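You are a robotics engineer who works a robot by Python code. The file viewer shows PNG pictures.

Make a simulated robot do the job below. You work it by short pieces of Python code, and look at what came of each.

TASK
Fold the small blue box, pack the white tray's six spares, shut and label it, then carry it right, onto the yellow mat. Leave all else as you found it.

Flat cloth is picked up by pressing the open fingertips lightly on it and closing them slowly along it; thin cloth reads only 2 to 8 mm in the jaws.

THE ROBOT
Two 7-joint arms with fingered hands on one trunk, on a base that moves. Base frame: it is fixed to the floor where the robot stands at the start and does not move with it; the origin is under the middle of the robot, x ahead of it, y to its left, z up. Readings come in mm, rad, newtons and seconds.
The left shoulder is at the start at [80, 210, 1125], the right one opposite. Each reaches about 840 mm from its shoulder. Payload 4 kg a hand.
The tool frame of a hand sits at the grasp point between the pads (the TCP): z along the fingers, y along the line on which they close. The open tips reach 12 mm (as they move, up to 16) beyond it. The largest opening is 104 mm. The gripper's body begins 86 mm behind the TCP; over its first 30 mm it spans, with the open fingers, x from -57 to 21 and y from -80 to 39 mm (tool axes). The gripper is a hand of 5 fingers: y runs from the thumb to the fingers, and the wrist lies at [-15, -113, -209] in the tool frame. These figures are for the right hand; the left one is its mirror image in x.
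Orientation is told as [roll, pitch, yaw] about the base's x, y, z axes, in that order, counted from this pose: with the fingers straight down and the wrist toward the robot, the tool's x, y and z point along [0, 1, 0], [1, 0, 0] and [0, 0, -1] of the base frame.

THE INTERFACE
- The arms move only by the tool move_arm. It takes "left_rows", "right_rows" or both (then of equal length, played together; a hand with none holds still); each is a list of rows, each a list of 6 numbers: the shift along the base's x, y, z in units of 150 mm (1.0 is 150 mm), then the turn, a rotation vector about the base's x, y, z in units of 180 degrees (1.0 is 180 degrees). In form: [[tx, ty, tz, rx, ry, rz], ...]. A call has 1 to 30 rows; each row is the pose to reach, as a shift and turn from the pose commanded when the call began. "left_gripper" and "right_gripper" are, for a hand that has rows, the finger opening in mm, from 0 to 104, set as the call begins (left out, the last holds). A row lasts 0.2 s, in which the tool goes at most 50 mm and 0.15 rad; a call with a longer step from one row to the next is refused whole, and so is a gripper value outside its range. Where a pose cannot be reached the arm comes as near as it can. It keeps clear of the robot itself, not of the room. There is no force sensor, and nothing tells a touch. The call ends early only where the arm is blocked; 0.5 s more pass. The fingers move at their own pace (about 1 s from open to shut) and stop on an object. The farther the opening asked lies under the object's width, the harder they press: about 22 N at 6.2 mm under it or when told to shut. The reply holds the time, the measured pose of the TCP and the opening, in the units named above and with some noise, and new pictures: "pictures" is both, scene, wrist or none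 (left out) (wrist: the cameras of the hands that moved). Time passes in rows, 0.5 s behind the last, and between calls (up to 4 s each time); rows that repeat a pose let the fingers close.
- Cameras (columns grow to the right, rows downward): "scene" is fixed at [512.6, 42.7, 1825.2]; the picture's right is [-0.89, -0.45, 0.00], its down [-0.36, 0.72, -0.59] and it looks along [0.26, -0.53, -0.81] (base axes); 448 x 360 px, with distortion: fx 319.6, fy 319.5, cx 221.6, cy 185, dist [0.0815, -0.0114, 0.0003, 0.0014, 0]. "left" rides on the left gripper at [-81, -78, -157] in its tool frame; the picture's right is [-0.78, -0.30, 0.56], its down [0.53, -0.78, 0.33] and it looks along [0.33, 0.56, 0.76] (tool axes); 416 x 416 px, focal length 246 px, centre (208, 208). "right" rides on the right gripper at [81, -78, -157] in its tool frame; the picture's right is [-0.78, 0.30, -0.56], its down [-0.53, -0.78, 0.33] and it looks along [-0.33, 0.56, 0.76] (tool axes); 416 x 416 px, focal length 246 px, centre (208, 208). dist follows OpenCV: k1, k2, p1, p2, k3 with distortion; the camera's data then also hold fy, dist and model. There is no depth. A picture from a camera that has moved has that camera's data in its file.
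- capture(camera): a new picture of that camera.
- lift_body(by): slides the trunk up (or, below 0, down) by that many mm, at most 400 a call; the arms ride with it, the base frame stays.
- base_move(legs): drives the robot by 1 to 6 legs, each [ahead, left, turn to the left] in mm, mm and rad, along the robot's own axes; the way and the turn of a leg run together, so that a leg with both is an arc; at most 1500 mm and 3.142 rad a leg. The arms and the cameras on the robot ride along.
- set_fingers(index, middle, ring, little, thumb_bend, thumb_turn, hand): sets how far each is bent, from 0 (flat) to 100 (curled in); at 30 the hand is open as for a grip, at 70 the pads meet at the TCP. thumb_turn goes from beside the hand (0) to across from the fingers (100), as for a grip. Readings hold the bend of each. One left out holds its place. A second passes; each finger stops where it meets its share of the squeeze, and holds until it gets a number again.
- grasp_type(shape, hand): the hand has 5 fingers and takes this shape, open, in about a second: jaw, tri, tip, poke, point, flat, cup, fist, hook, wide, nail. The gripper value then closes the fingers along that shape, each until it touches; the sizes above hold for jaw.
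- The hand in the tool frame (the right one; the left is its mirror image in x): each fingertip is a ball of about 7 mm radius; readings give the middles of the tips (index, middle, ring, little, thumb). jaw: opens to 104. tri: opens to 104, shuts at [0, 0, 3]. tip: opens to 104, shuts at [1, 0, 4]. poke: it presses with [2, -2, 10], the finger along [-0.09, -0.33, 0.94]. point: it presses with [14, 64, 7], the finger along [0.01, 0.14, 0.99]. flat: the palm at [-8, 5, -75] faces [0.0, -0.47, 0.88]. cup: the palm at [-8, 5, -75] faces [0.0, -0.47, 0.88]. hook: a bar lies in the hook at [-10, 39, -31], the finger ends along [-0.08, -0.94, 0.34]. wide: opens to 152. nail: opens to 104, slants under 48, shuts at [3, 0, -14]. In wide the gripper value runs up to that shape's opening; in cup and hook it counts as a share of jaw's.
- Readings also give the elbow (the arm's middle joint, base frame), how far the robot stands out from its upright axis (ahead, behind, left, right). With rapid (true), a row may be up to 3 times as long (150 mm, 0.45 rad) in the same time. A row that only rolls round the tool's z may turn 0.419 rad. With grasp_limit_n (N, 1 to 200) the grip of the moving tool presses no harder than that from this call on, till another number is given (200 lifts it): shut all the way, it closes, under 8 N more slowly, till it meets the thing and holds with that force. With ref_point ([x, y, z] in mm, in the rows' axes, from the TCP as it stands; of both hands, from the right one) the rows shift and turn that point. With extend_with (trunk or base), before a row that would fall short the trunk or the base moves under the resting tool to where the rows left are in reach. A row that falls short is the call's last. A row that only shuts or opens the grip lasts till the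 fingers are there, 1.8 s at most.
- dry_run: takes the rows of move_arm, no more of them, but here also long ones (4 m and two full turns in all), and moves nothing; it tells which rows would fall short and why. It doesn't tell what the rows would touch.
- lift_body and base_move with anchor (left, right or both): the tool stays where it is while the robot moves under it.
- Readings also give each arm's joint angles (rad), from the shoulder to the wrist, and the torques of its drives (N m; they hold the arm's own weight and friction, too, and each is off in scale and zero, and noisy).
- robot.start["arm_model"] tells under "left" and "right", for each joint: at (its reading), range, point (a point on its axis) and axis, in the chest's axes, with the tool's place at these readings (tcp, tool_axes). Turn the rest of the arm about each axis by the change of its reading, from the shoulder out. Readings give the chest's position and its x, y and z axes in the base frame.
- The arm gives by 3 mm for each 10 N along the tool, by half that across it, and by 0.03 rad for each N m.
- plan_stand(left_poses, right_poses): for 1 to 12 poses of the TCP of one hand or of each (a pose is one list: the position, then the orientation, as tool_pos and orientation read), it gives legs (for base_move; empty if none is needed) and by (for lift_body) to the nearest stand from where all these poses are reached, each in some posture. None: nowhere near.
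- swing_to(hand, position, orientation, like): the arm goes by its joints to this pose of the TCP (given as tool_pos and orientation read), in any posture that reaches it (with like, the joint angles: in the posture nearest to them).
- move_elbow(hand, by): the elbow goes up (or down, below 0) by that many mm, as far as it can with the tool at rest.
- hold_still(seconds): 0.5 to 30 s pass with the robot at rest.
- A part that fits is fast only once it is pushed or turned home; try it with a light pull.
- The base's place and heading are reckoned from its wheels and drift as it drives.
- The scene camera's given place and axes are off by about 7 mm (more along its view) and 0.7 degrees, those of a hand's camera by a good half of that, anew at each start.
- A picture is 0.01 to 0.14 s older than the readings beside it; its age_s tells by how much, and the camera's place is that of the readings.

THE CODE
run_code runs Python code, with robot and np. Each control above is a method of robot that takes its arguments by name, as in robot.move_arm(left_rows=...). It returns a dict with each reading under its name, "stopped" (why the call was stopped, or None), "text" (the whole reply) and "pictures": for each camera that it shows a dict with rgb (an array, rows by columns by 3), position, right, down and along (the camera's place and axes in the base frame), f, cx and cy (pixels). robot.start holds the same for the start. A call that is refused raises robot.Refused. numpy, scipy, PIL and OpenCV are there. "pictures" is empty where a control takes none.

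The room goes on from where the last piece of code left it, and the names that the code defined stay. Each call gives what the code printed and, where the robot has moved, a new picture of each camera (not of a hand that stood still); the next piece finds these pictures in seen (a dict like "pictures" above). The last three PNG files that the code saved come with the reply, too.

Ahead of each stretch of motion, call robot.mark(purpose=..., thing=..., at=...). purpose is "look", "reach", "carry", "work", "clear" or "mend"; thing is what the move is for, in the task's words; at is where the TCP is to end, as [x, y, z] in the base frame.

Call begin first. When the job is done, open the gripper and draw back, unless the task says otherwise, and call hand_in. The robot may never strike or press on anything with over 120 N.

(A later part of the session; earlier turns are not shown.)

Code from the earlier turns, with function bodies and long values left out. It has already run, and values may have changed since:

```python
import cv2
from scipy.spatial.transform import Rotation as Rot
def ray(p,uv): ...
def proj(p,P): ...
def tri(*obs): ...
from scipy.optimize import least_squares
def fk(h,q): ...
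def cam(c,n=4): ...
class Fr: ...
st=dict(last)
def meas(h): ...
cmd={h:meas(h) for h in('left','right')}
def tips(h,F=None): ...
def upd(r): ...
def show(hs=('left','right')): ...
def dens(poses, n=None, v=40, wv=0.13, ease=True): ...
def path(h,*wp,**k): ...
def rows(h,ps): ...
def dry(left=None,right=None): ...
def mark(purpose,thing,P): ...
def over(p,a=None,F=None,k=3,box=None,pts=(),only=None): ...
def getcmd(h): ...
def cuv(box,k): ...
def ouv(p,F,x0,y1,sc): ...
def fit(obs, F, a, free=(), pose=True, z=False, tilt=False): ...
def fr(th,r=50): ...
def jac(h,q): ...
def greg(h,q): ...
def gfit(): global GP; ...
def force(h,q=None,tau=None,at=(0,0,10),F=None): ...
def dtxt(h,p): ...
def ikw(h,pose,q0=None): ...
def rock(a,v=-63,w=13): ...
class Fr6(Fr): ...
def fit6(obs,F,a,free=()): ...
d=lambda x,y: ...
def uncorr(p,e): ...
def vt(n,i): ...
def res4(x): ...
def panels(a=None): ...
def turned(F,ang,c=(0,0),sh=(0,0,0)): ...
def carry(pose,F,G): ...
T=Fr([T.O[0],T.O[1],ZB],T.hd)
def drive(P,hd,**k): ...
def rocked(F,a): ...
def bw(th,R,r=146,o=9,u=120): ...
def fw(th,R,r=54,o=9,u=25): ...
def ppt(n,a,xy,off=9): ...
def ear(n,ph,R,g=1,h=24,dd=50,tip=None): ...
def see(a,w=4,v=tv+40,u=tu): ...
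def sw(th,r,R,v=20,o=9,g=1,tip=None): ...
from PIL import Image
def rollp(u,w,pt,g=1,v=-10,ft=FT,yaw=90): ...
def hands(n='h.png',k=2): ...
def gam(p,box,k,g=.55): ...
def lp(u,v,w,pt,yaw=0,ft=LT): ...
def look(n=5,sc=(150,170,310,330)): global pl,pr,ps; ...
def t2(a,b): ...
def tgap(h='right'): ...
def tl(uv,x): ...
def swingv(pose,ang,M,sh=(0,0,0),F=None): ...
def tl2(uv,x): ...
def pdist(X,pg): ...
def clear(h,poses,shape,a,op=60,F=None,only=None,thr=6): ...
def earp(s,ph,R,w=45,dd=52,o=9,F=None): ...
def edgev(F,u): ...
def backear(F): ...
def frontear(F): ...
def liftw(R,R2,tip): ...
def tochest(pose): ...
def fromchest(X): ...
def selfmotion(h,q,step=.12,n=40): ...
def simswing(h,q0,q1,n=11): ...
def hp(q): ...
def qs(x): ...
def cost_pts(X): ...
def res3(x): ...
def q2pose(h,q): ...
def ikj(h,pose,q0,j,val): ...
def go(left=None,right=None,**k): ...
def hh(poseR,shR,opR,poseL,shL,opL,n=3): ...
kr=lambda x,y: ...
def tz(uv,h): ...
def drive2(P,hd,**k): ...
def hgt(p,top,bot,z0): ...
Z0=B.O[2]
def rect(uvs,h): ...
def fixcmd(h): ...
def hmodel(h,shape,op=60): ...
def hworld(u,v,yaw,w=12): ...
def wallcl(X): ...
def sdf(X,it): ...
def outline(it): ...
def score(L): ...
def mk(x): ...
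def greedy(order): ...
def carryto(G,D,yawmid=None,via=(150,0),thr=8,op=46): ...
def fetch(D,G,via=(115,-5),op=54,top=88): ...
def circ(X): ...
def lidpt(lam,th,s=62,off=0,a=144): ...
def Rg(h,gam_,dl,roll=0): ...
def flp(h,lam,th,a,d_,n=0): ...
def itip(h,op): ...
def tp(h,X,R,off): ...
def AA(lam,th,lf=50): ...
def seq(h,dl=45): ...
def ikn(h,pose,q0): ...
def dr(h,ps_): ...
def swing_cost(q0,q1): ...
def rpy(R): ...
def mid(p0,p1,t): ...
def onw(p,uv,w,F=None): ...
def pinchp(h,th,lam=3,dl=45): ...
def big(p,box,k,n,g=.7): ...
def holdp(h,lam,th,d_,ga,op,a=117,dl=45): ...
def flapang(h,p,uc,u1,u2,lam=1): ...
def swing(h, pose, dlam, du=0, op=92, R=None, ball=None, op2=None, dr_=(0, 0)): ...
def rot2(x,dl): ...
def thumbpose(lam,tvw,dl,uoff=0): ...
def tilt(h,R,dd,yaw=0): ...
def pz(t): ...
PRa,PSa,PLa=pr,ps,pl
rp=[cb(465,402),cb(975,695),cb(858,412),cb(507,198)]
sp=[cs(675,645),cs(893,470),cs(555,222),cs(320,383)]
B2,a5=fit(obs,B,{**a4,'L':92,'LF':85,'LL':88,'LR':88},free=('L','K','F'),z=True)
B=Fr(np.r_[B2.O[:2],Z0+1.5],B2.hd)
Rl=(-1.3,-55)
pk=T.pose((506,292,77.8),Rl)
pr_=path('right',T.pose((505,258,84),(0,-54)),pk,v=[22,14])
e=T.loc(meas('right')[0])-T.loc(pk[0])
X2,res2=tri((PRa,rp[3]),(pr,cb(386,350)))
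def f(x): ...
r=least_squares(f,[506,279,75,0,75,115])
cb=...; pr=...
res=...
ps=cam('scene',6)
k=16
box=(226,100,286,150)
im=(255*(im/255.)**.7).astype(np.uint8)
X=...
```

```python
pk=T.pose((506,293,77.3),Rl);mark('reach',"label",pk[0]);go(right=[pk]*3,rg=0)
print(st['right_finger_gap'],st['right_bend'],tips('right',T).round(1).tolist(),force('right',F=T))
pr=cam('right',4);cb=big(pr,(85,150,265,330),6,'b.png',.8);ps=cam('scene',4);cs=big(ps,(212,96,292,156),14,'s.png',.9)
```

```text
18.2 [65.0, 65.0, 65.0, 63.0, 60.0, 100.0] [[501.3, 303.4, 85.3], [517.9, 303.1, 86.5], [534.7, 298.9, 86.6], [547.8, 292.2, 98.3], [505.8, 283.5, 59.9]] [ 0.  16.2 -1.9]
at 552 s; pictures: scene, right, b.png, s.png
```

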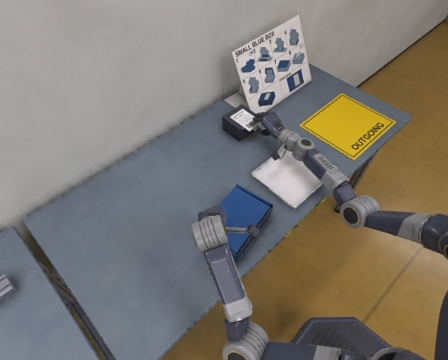

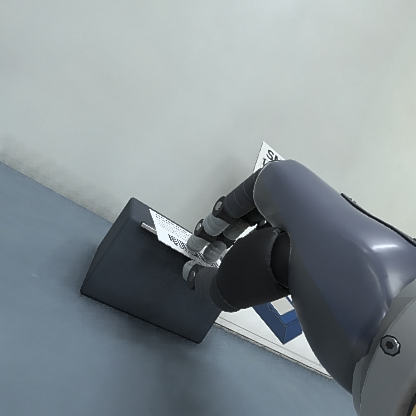

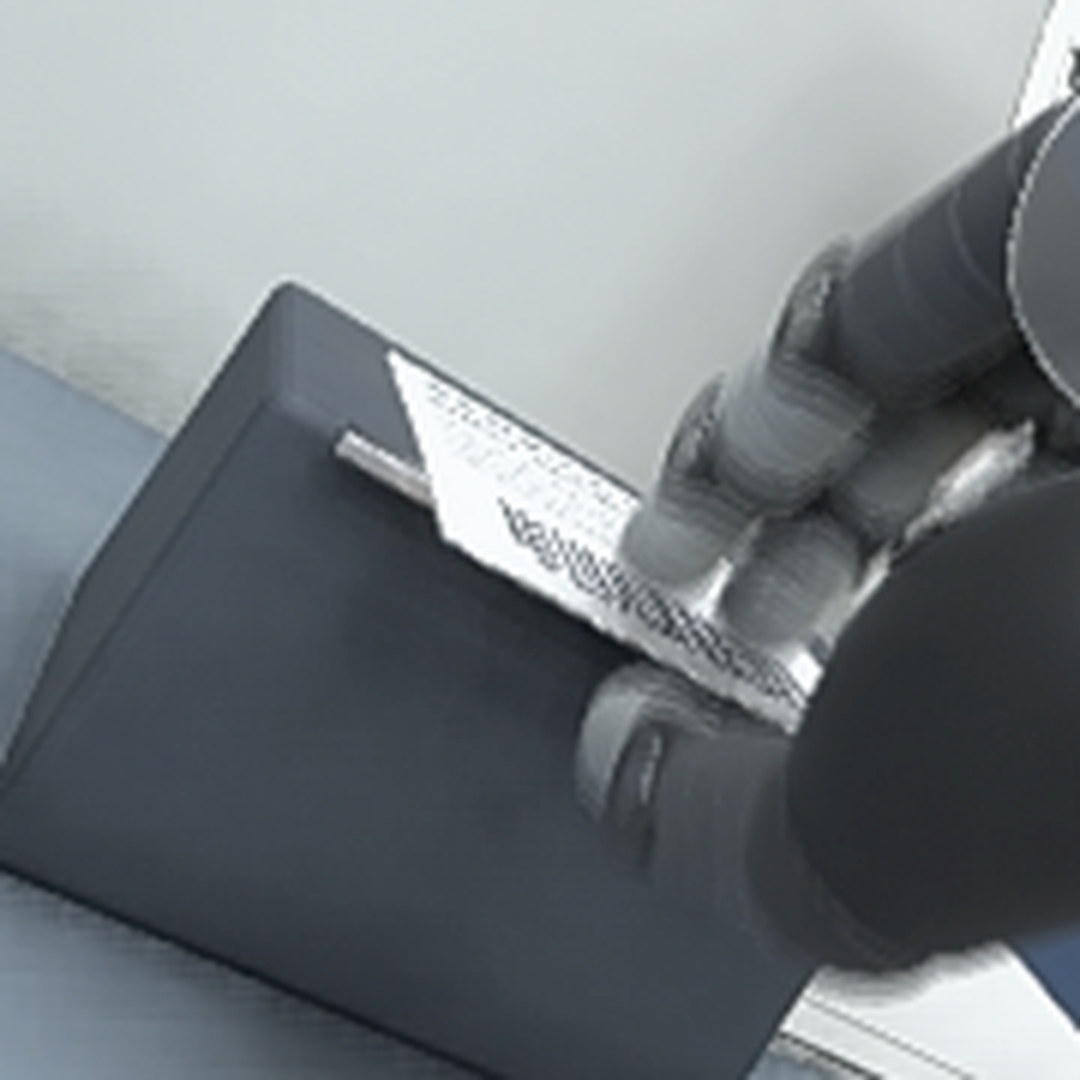

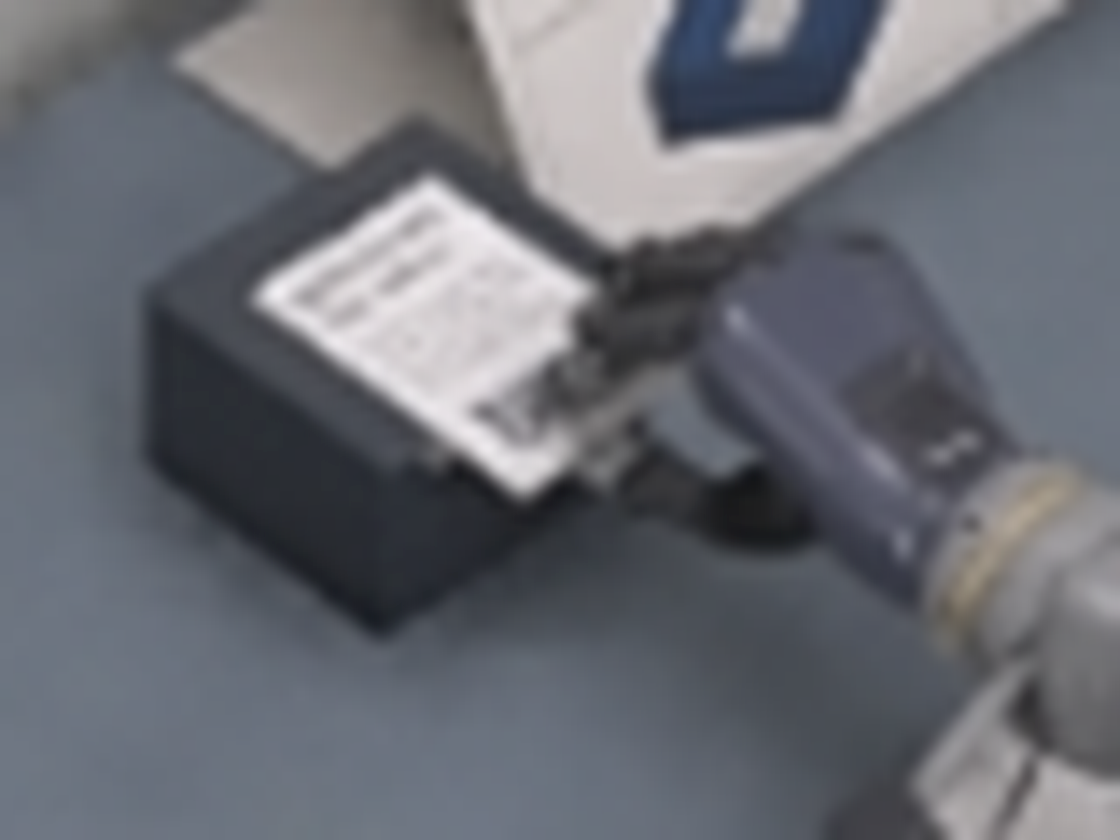

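```python
pr=cam('right',4);cb=big(pr,(85,150,265,330),6,'b.png',.8);ps=cam('scene',4);cs=big(ps,(212,96,292,156),14,'s.png',.9)
t=robot.dry_run(right_rows=[[0,0,0,0,0,0]])['text'];print(t[:600])
```

```text
every row is in reach
right fingertips at the last pose, as now bent (base frame): [[834.0, -893.0, 900.0], [828.0, -909.0, 900.0], [818.0, -923.0, 901.0], [805.0, -935.0, 912.0], [820.0, -894.0, 885.0]]
at 552 s; pictures: scene, b.png, s.png
```

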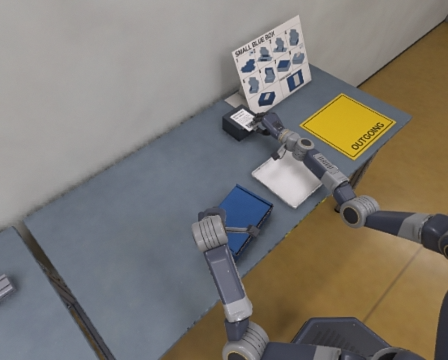

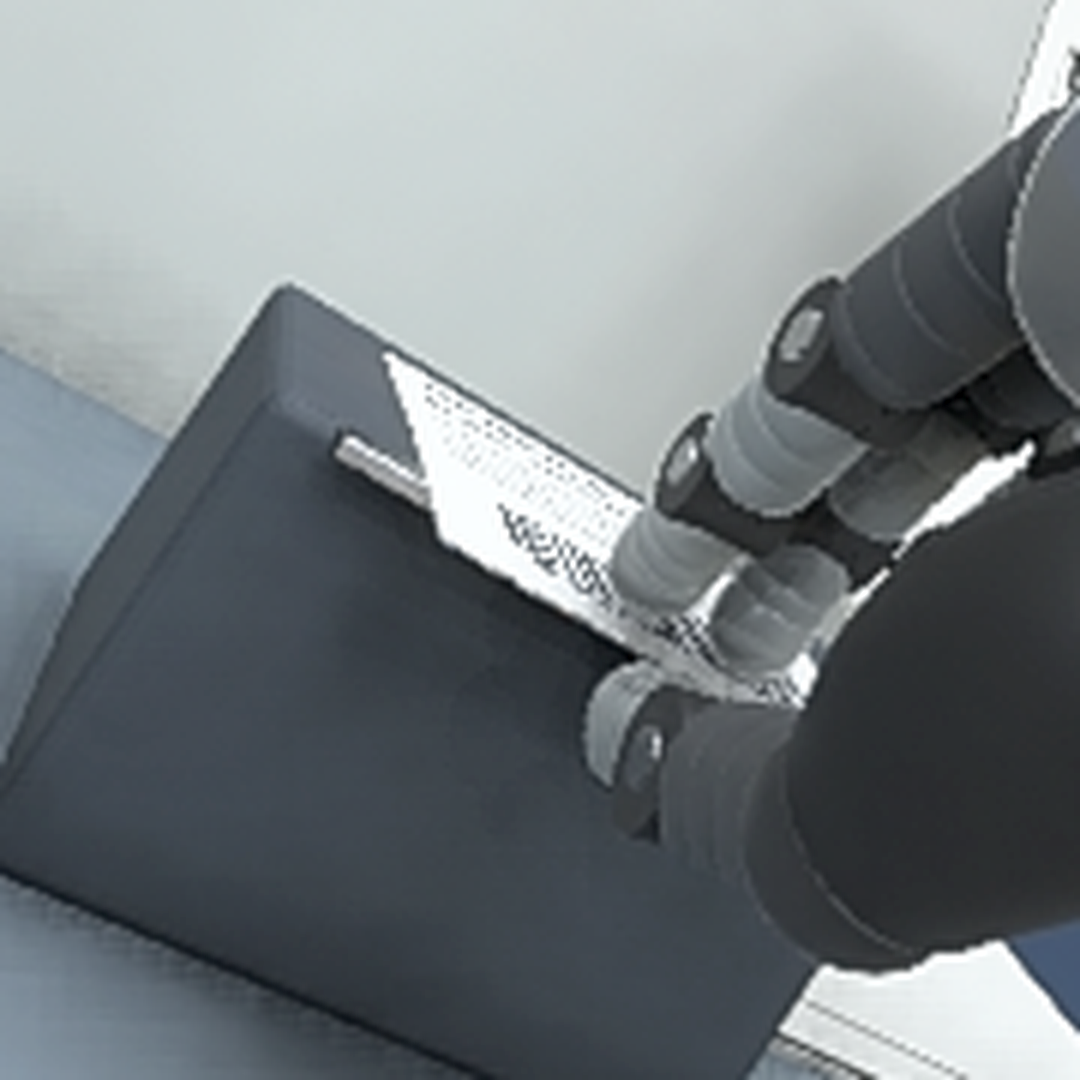

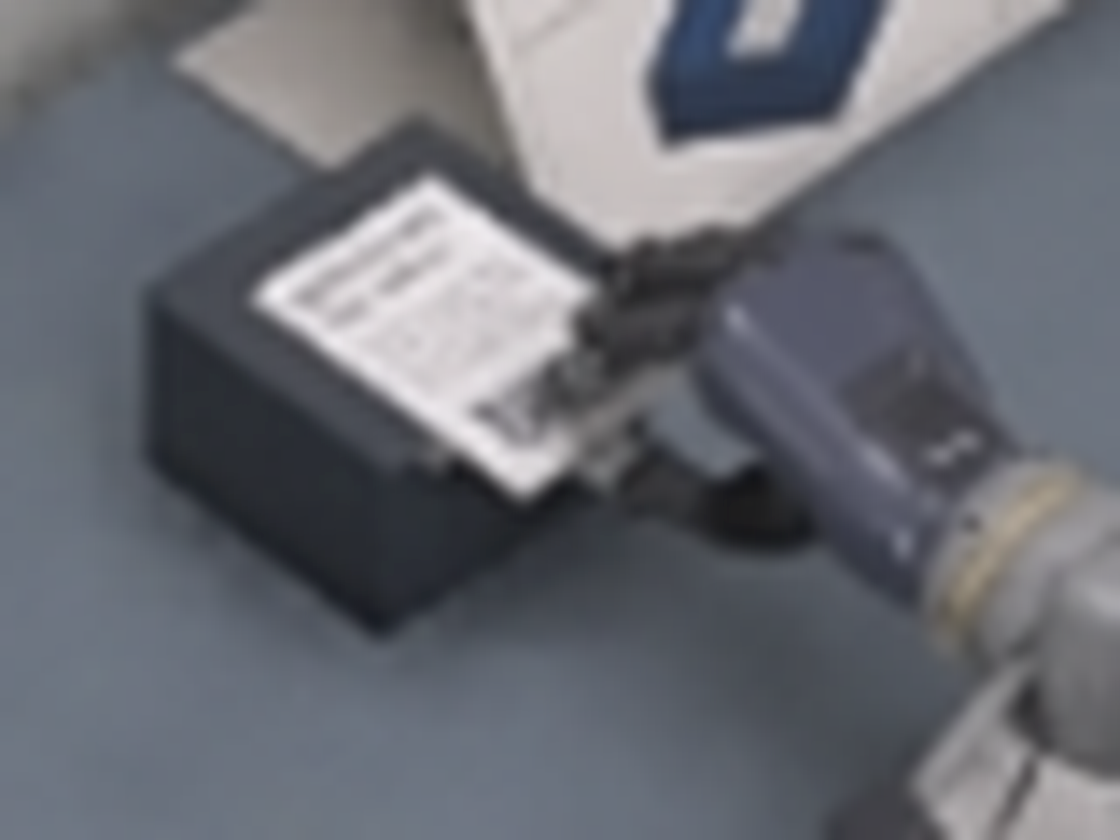

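```python
p1=T.pose((506,279,89),Rl);pr_=path('right',p1,v=5)
mark('carry',"label",p1[0]);go(right=pr_)
print(st['right_finger_gap'],st['right_bend'],tips('right',T).round(1).tolist(),force('right',F=T),(T.loc(meas('right')[0])-T.loc(p1[0])).round(1))
pr=cam('right',4);cb=big(pr,(85,150,265,330),6,'b.png',.8);ps=cam('scene',4);cs=big(ps,(212,96,292,156),14,'s.png',.9)
```

```text
0.2 [70.0, 71.0, 73.0, 72.0, 69.0, 100.0] [[498.8, 280.6, 88.5], [517.6, 279.9, 88.1], [531.8, 271.0, 86.6], [548.7, 266.2, 97.5], [505.5, 272.8, 82.3]] [-0.6  9.1 -3.2] [-0.1 -3.4  0.3]
at 553 s; pictures: scene, right, b.png, s.png
```

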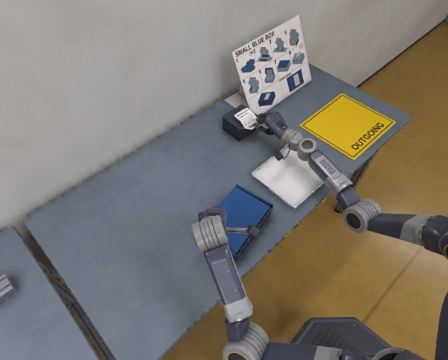

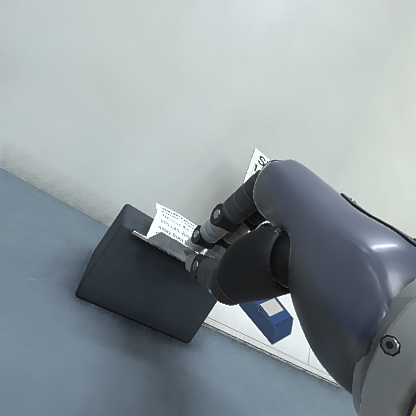

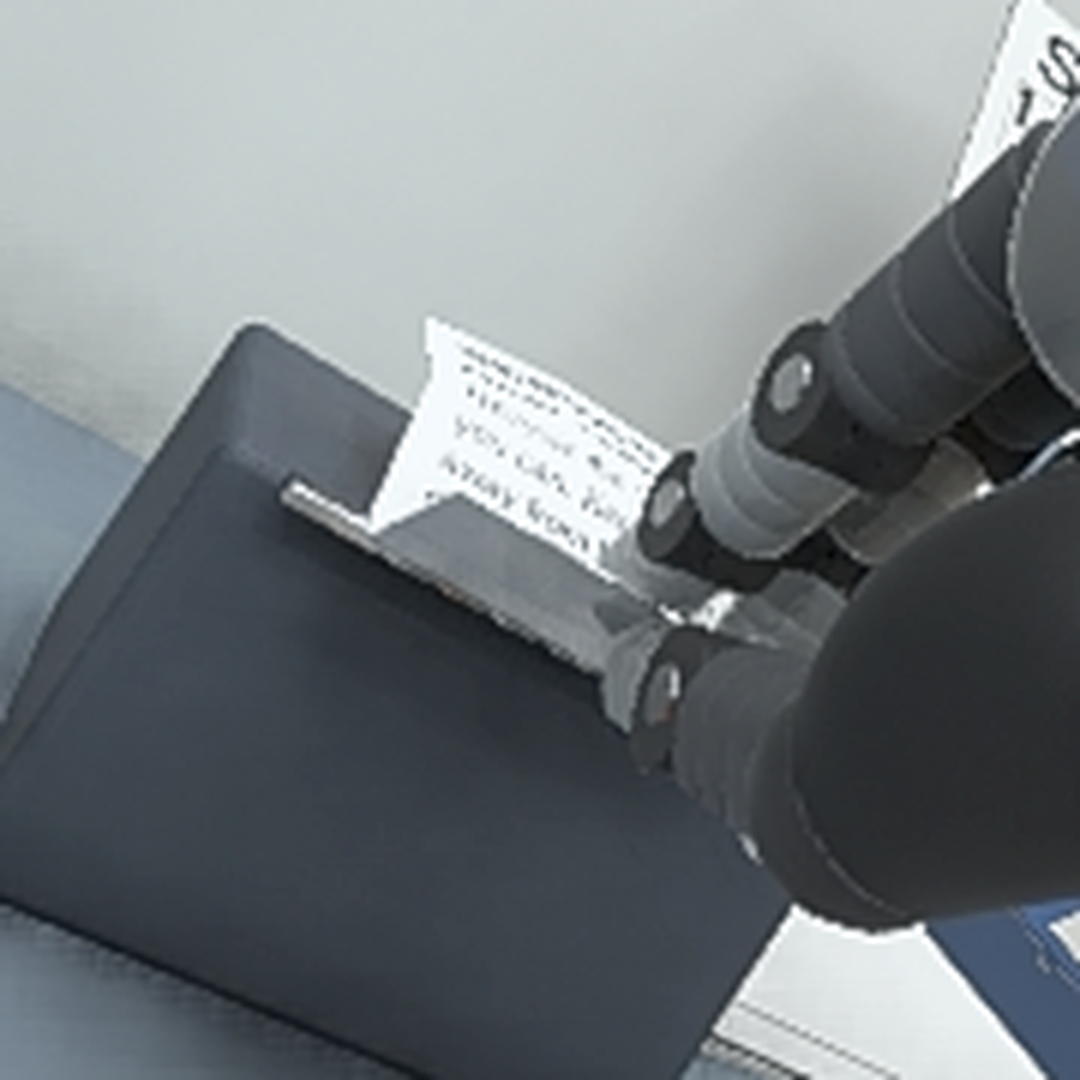

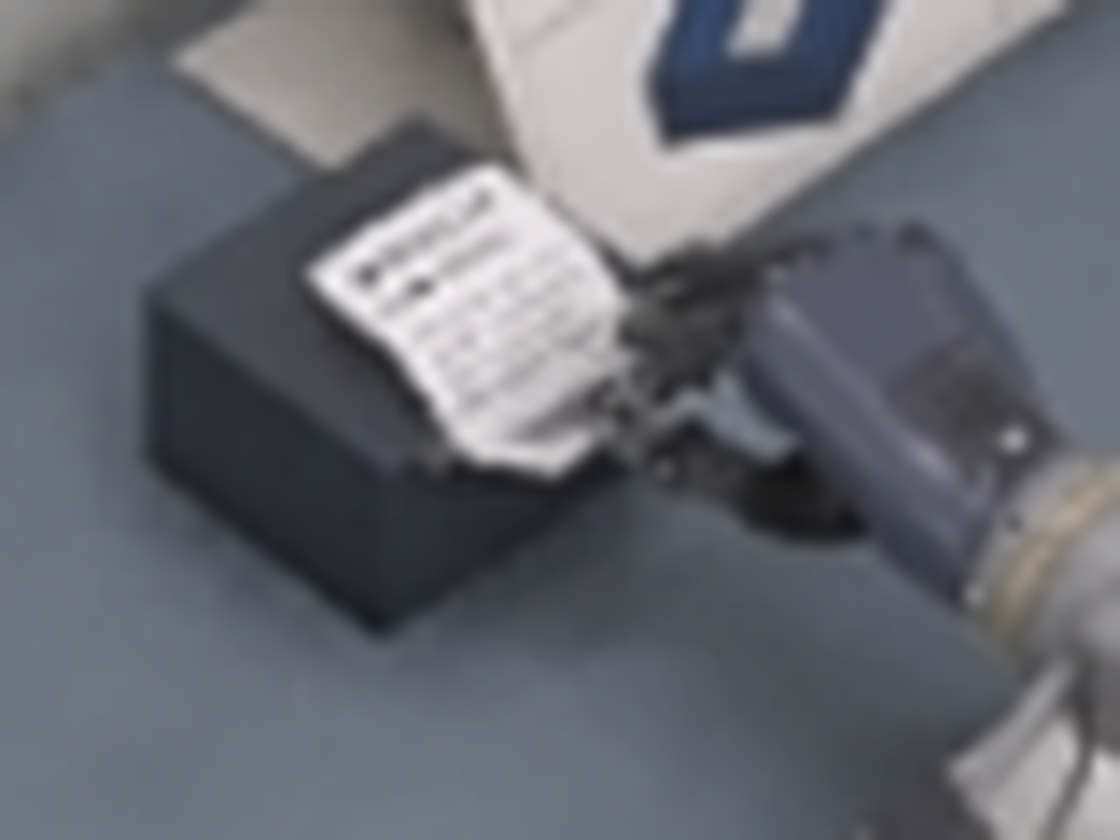

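```python
pr=cam('right',4);cb=big(pr,(115,170,245,300),8,'b.png',.8);ps=cam('scene',6);cs=big(ps,(212,96,292,156),14,'s.png',.9);pl=cam('left',4);ca=big(pl,(140,0,260,70),9,'a.png',.9)
```

```text
at 553 s; pictures: b.png, s.png, a.png
```

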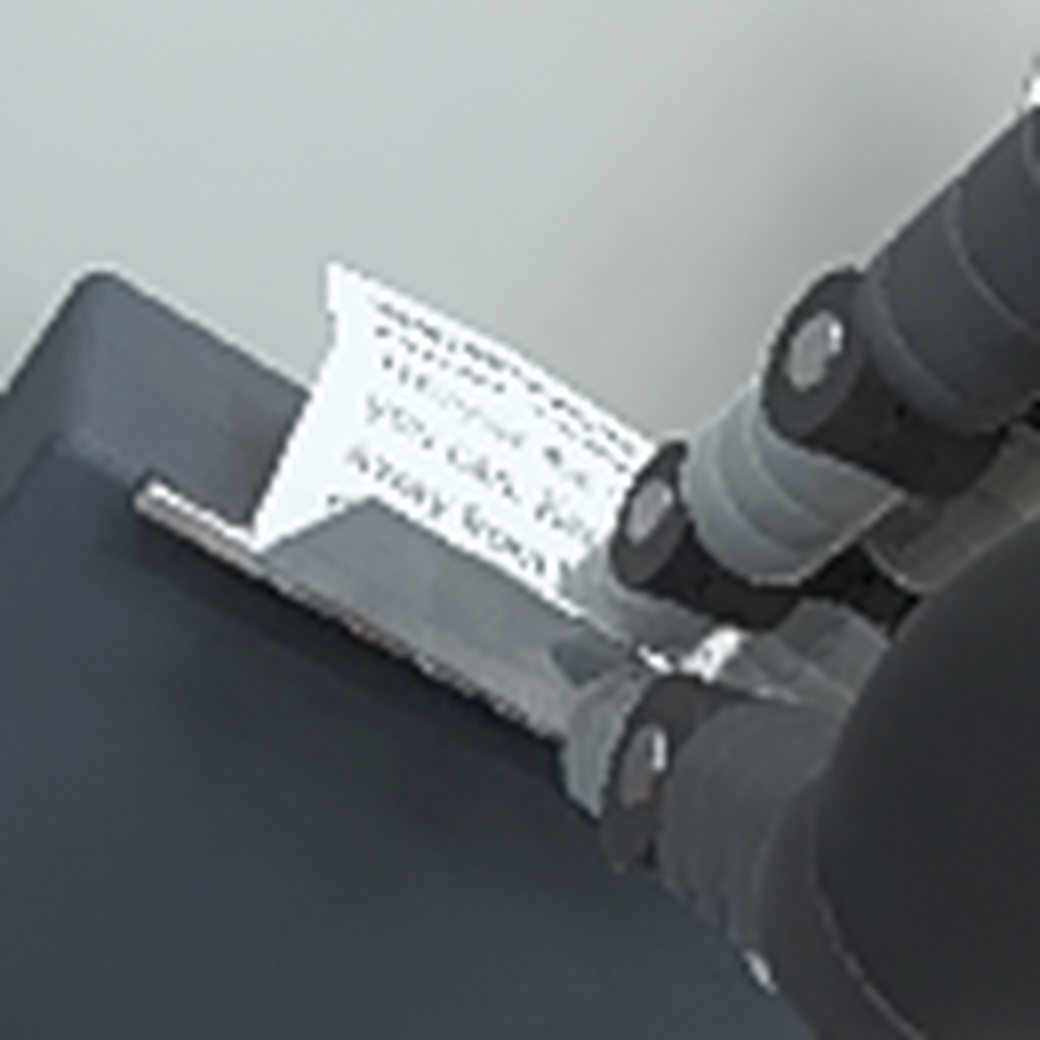

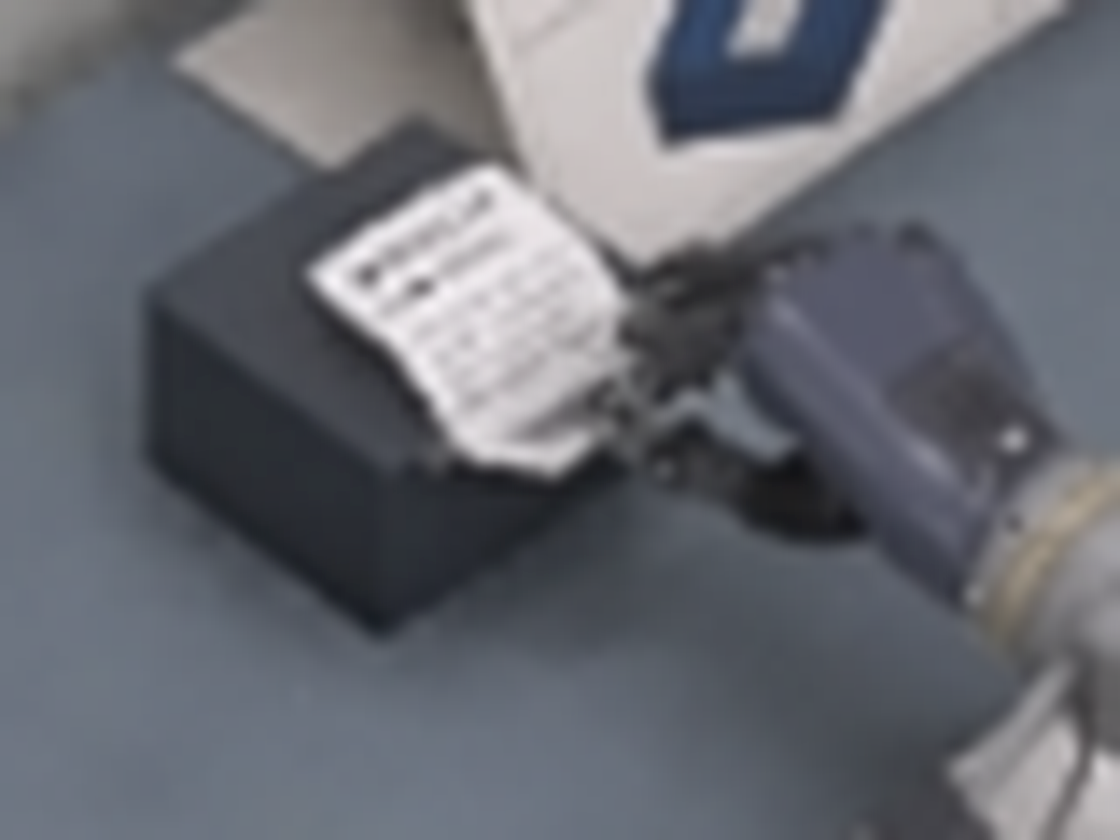

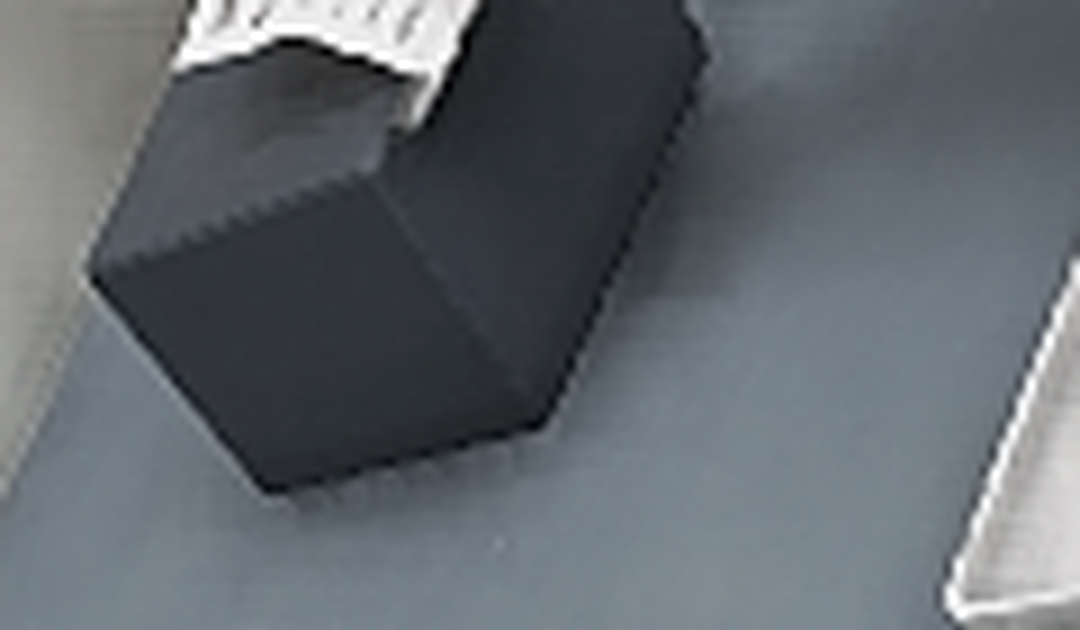

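```python
p2=T.pose((498,262,150),(-1,-62));pr_=path('right',T.pose((505,276,108),Rl),p2,v=[10,22]);print(len(pr_),dr('right',pr_))
mark('carry',"label",p2[0]);go(right=pr_)
print(st['right_finger_gap'],st['right_fingertips'],st['right_joint angles'])
look(4,(212,86,312,166))
```

```text
4 every row is in reach
0.2 [[7.2, 2.1, 4.4], [-7.9, 2.7, 4.3], [-27.0, -4.6, -1.3], [-42.9, 1.9, -12.0], [0.3, -7.4, 1.7]] [0.166, 0.922, 0.148, 0.885, 1.101, -0.227, -1.178]
at 555 s; pictures: scene, right, h.png, s.png
```

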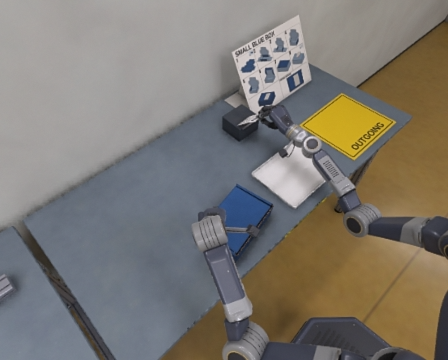

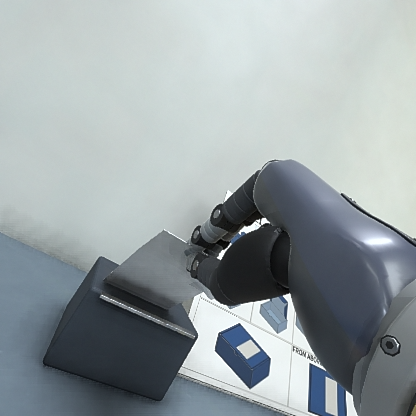

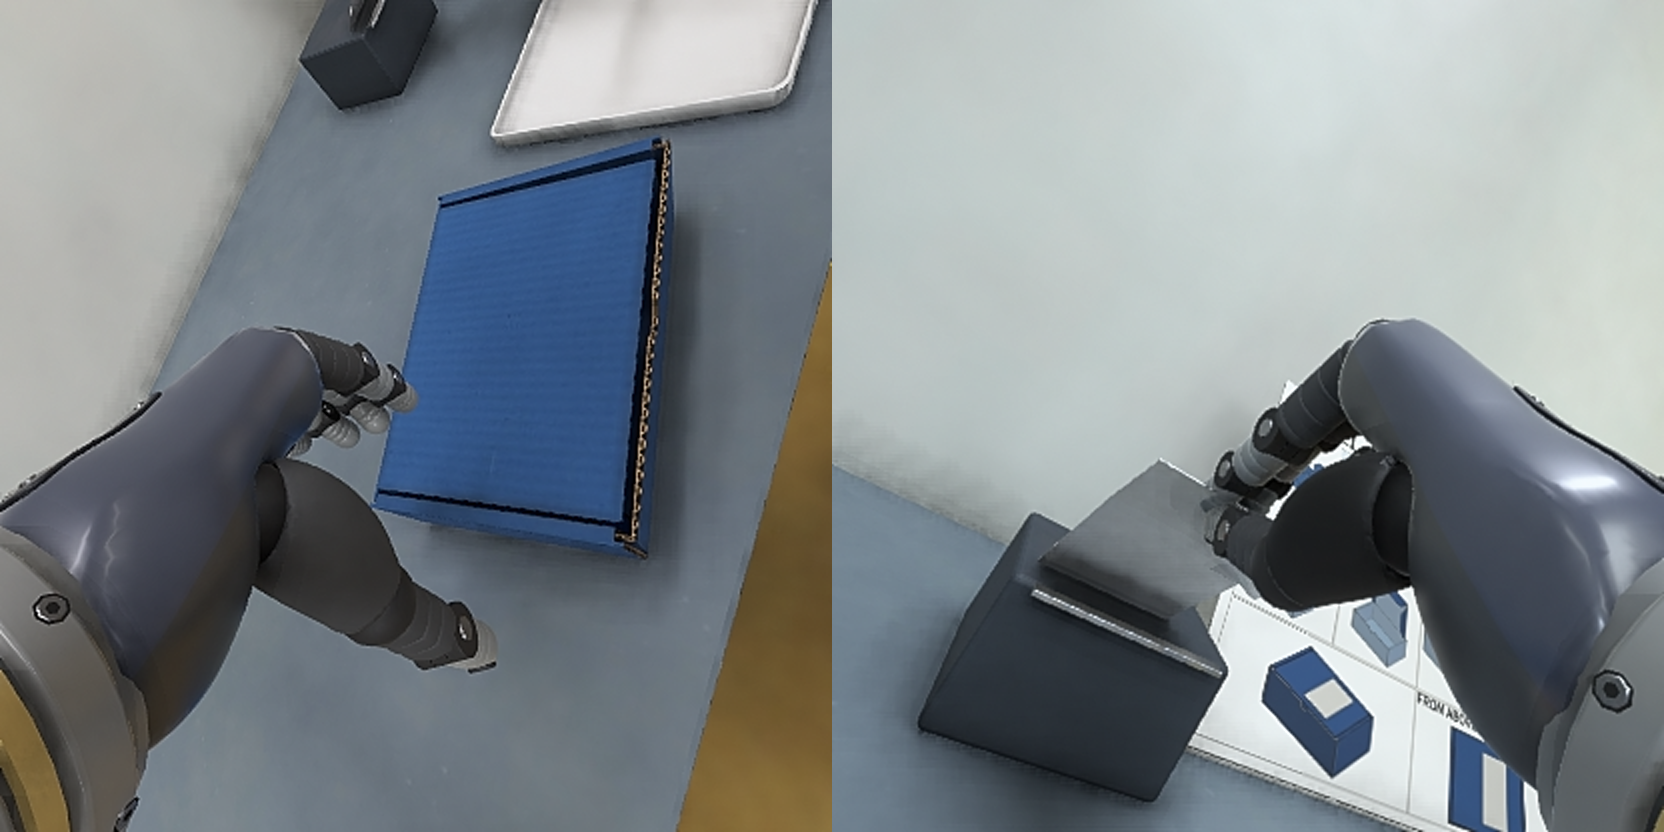

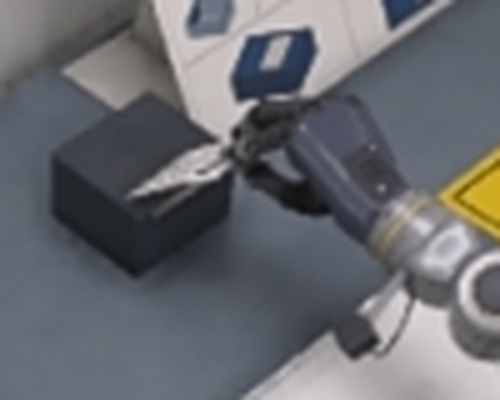

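```python
pr=cam('right',6);cb=big(pr,(85,205,235,345),7,'b.png',.7);cs=big(ps,(222,96,282,146),18,'s.png',.9);cc=big(pr,(185,290,365,416),6,'a.png',1)
```

```text
at 555 s; pictures: b.png, s.png, a.png
```

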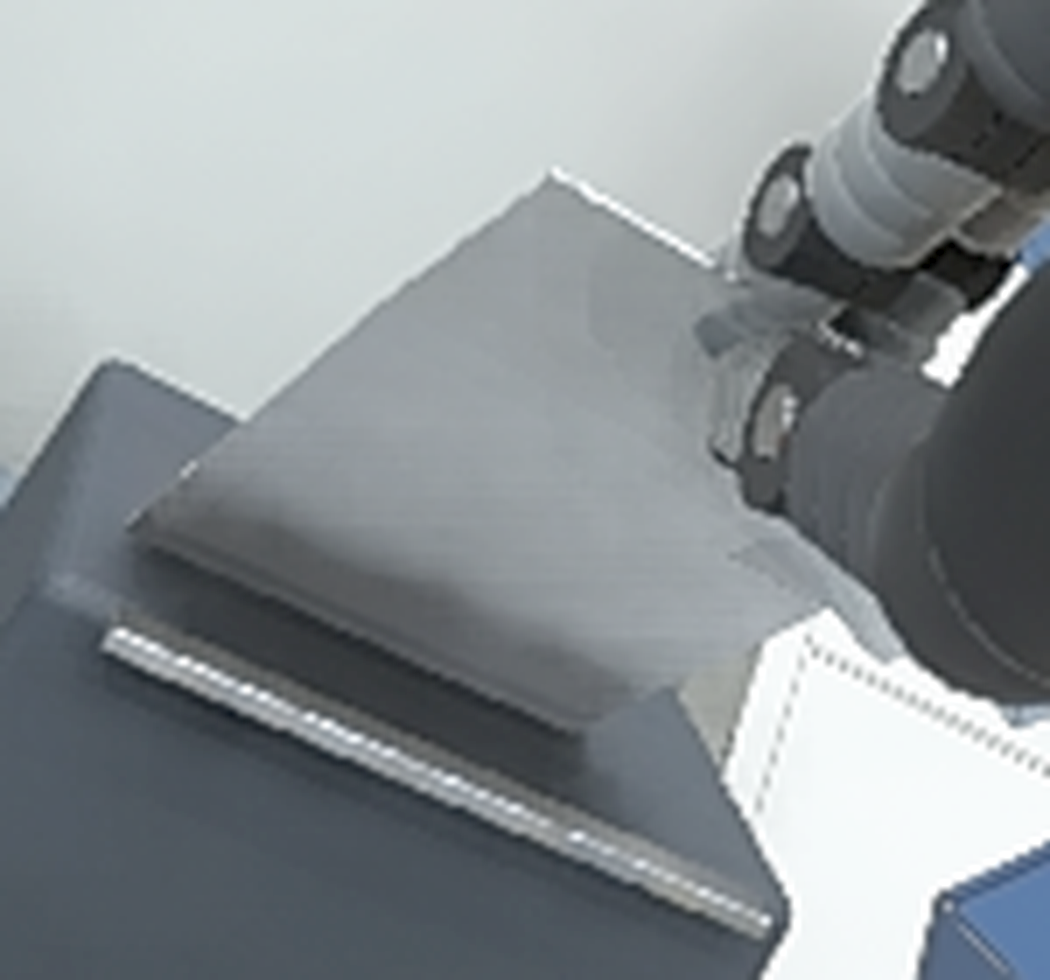

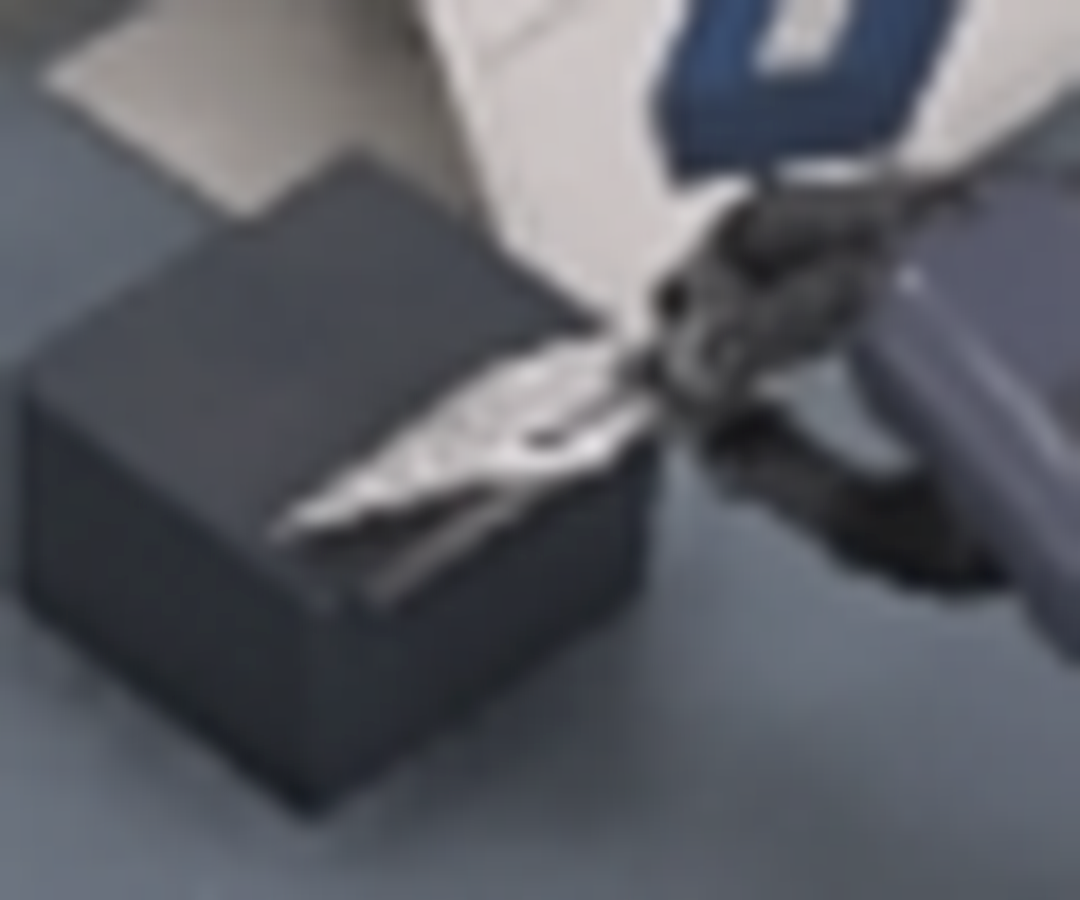

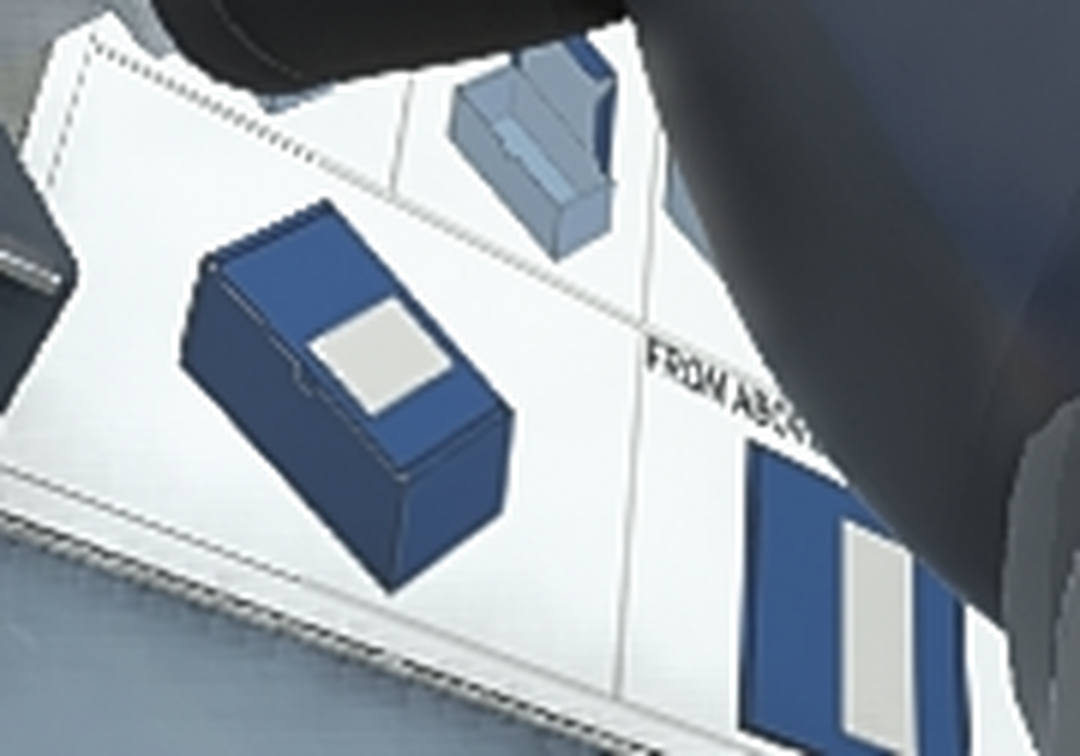

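```python
Hm=cv2.getPerspectiveTransform(np.float32([(326,201),(513,407),(402,480),(202,264)]),np.float32([(-116,76),(116,76),(116,-76),(-116,-76)]))
print(cv2.perspectiveTransform(np.float32([[(393,297),(454,366),(372,416),(309,343)]]),Hm)[0].round(1).tolist())
Pm,Rm=meas('right')
for nm,a_,b_ in(('near-left',cb(553,174),cs(612,463)),('far-left',cb(128,530),cs(272,536))):
    X,res=tri((pr,a_),(ps,b_));print(nm,T.loc(X).round(1),res,'tool',((X-Pm)@Rm).round(1))
def lab(x):
    Rl_=Rot.from_euler('xzy',x[3:6],degrees=True).as_matrix();c4=np.array([[37.5,0,0],[-37.5,0,0],[-37.5,0,114],[37.5,0,114]])@Rl_.T+x[:3];return Pm+c4@Rm.T
def f(x):
    C4=lab(x);o=list(proj(pr,C4[0])[0]-cb(553,174))+list(proj(pr,C4[3])[0]-cb(128,530))+list(proj(pr,C4[2])[0]-cb(585,737))+list(proj(ps,C4[0])[0]-cs(612,463))+list(proj(ps,C4[3])[0]-cs(272,536))
    for (i,j),uv in(((1,2),cb(825,612)),((0,1),cb(715,265))):
        c_,v_=ray(pr,uv);nn=np.cross(C4[i]-c_,C4[j]-c_);o.append(246*v_@nn/np.linalg.norm(nn))
    return o
r=least_squares(f,[0,0,-8,15,0,0]);print(r.x.round(1),r.fun.round(1));print(T.loc(lab(r.x)).round(1).tolist(),((lab(r.x)-Pm)@Rm).round(1).tolist())
```

```text
[[-17.600000381469727, 58.099998474121094], [59.20000076293945, 56.5], [58.70000076293945, -52.29999923706055], [-18.799999237060547, -48.79999923706055]]
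near-left [461.3 247.8 150.4] [2.5, 2.5] tool [ 35.5  -4.1 -11.9]
far-left [457.4 338.1  73.7] [1.0, 1.0] tool [ 40.  -27.9 104.2]
[-0.8 -2.3 -6.9 12.3 -1.9  1.7] [ 0.1 -0.3 -0.1  0.4 -0.3 -1.  -1.4  0.4  0.4 -0.3  1.1  0.1]
[[460.1, 251.5, 149.1], [535.1, 253.9, 149.8], [533.1, 339.8, 74.9], [458.2, 337.5, 74.2]] [[36.7, -3.5, -8.0], [-38.2, -1.1, -5.8], [-35.7, -25.3, 105.6], [39.2, -27.8, 103.4]]
at 555 s; pictures: none, as the robot has not moved
```

```python
LFAR=np.array([1.7,-26.5,104.5])
hov=B.pose((20.4,57.5,100),(0,-70),LFAR);print(B.loc(hov[0]))
P,R=cmd['right']
pr_=path('right',(P+T.ew*22-T.ev*14,R),T.pose((330,110,180),(5,-66)),hov,v=[16,36,30])
wl=B.pose((-72,38,118),(-55,3),(11,25,4));pl_=dens([cmd['left'],wl],n=5)
print(len(pr_),dr('right',pr_),min(hh(p,'jaw',2,wl,'jaw',60,1) for p in pr_),min(B.loc(p[0]+p[1]@LFAR)[2] for p in pr_))
mark('carry',"label",hov[0]);go(left=pl_,right=pr_,lg=36);show()
look(5,(160,120,350,310))
```

```text
[ 22.1  -31.63 160.64]
14 every row is in reach [(70.9, 'itip', 'ipip')] 92.41613063360693
t 558.8 stopped None
left tcp [-87.5  14.7 124.2] err [-1.5 -0.1  0.9] rot [-0.4  0.7  0.3] gap 34.2 bend [56.0, 56.0, 56.0, 56.0, 57.0, 100.0]
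  tips [[-63.8, 23.7, 119.0], [-73.0, 38.0, 119.0], [-82.4, 50.3, 121.4], [-89.0, 65.4, 134.4], [-108.0, 0.2, 123.1]]
  q [0.298, 1.26, -0.571, 1.117, 0.962, -1.656, -0.379] tau [-0.04, 14.18, 2.11, 3.66, 0.43, 0.82, 0.02]
right tcp [ 23.  -32.  159.8] err [ 0.9 -0.3 -0.8] rot [0.3 0.4 0.4] gap 0.2 bend [70.0, 71.0, 73.0, 72.0, 69.0, 100.0]
  tips [[17.8, -26.9, 160.4], [32.3, -28.4, 161.3], [50.0, -34.6, 155.8], [66.0, -42.2, 165.6], [23.1, -32.1, 152.0]]
  q [-1.428, 0.55, 1.15, 1.768, -0.358, -0.098, -0.173] tau [0.21, 9.03, -5.55, 2.86, 0.07, 1.32, 0.03]
at 559 s; pictures: scene, right, left, h.png, s.png
```

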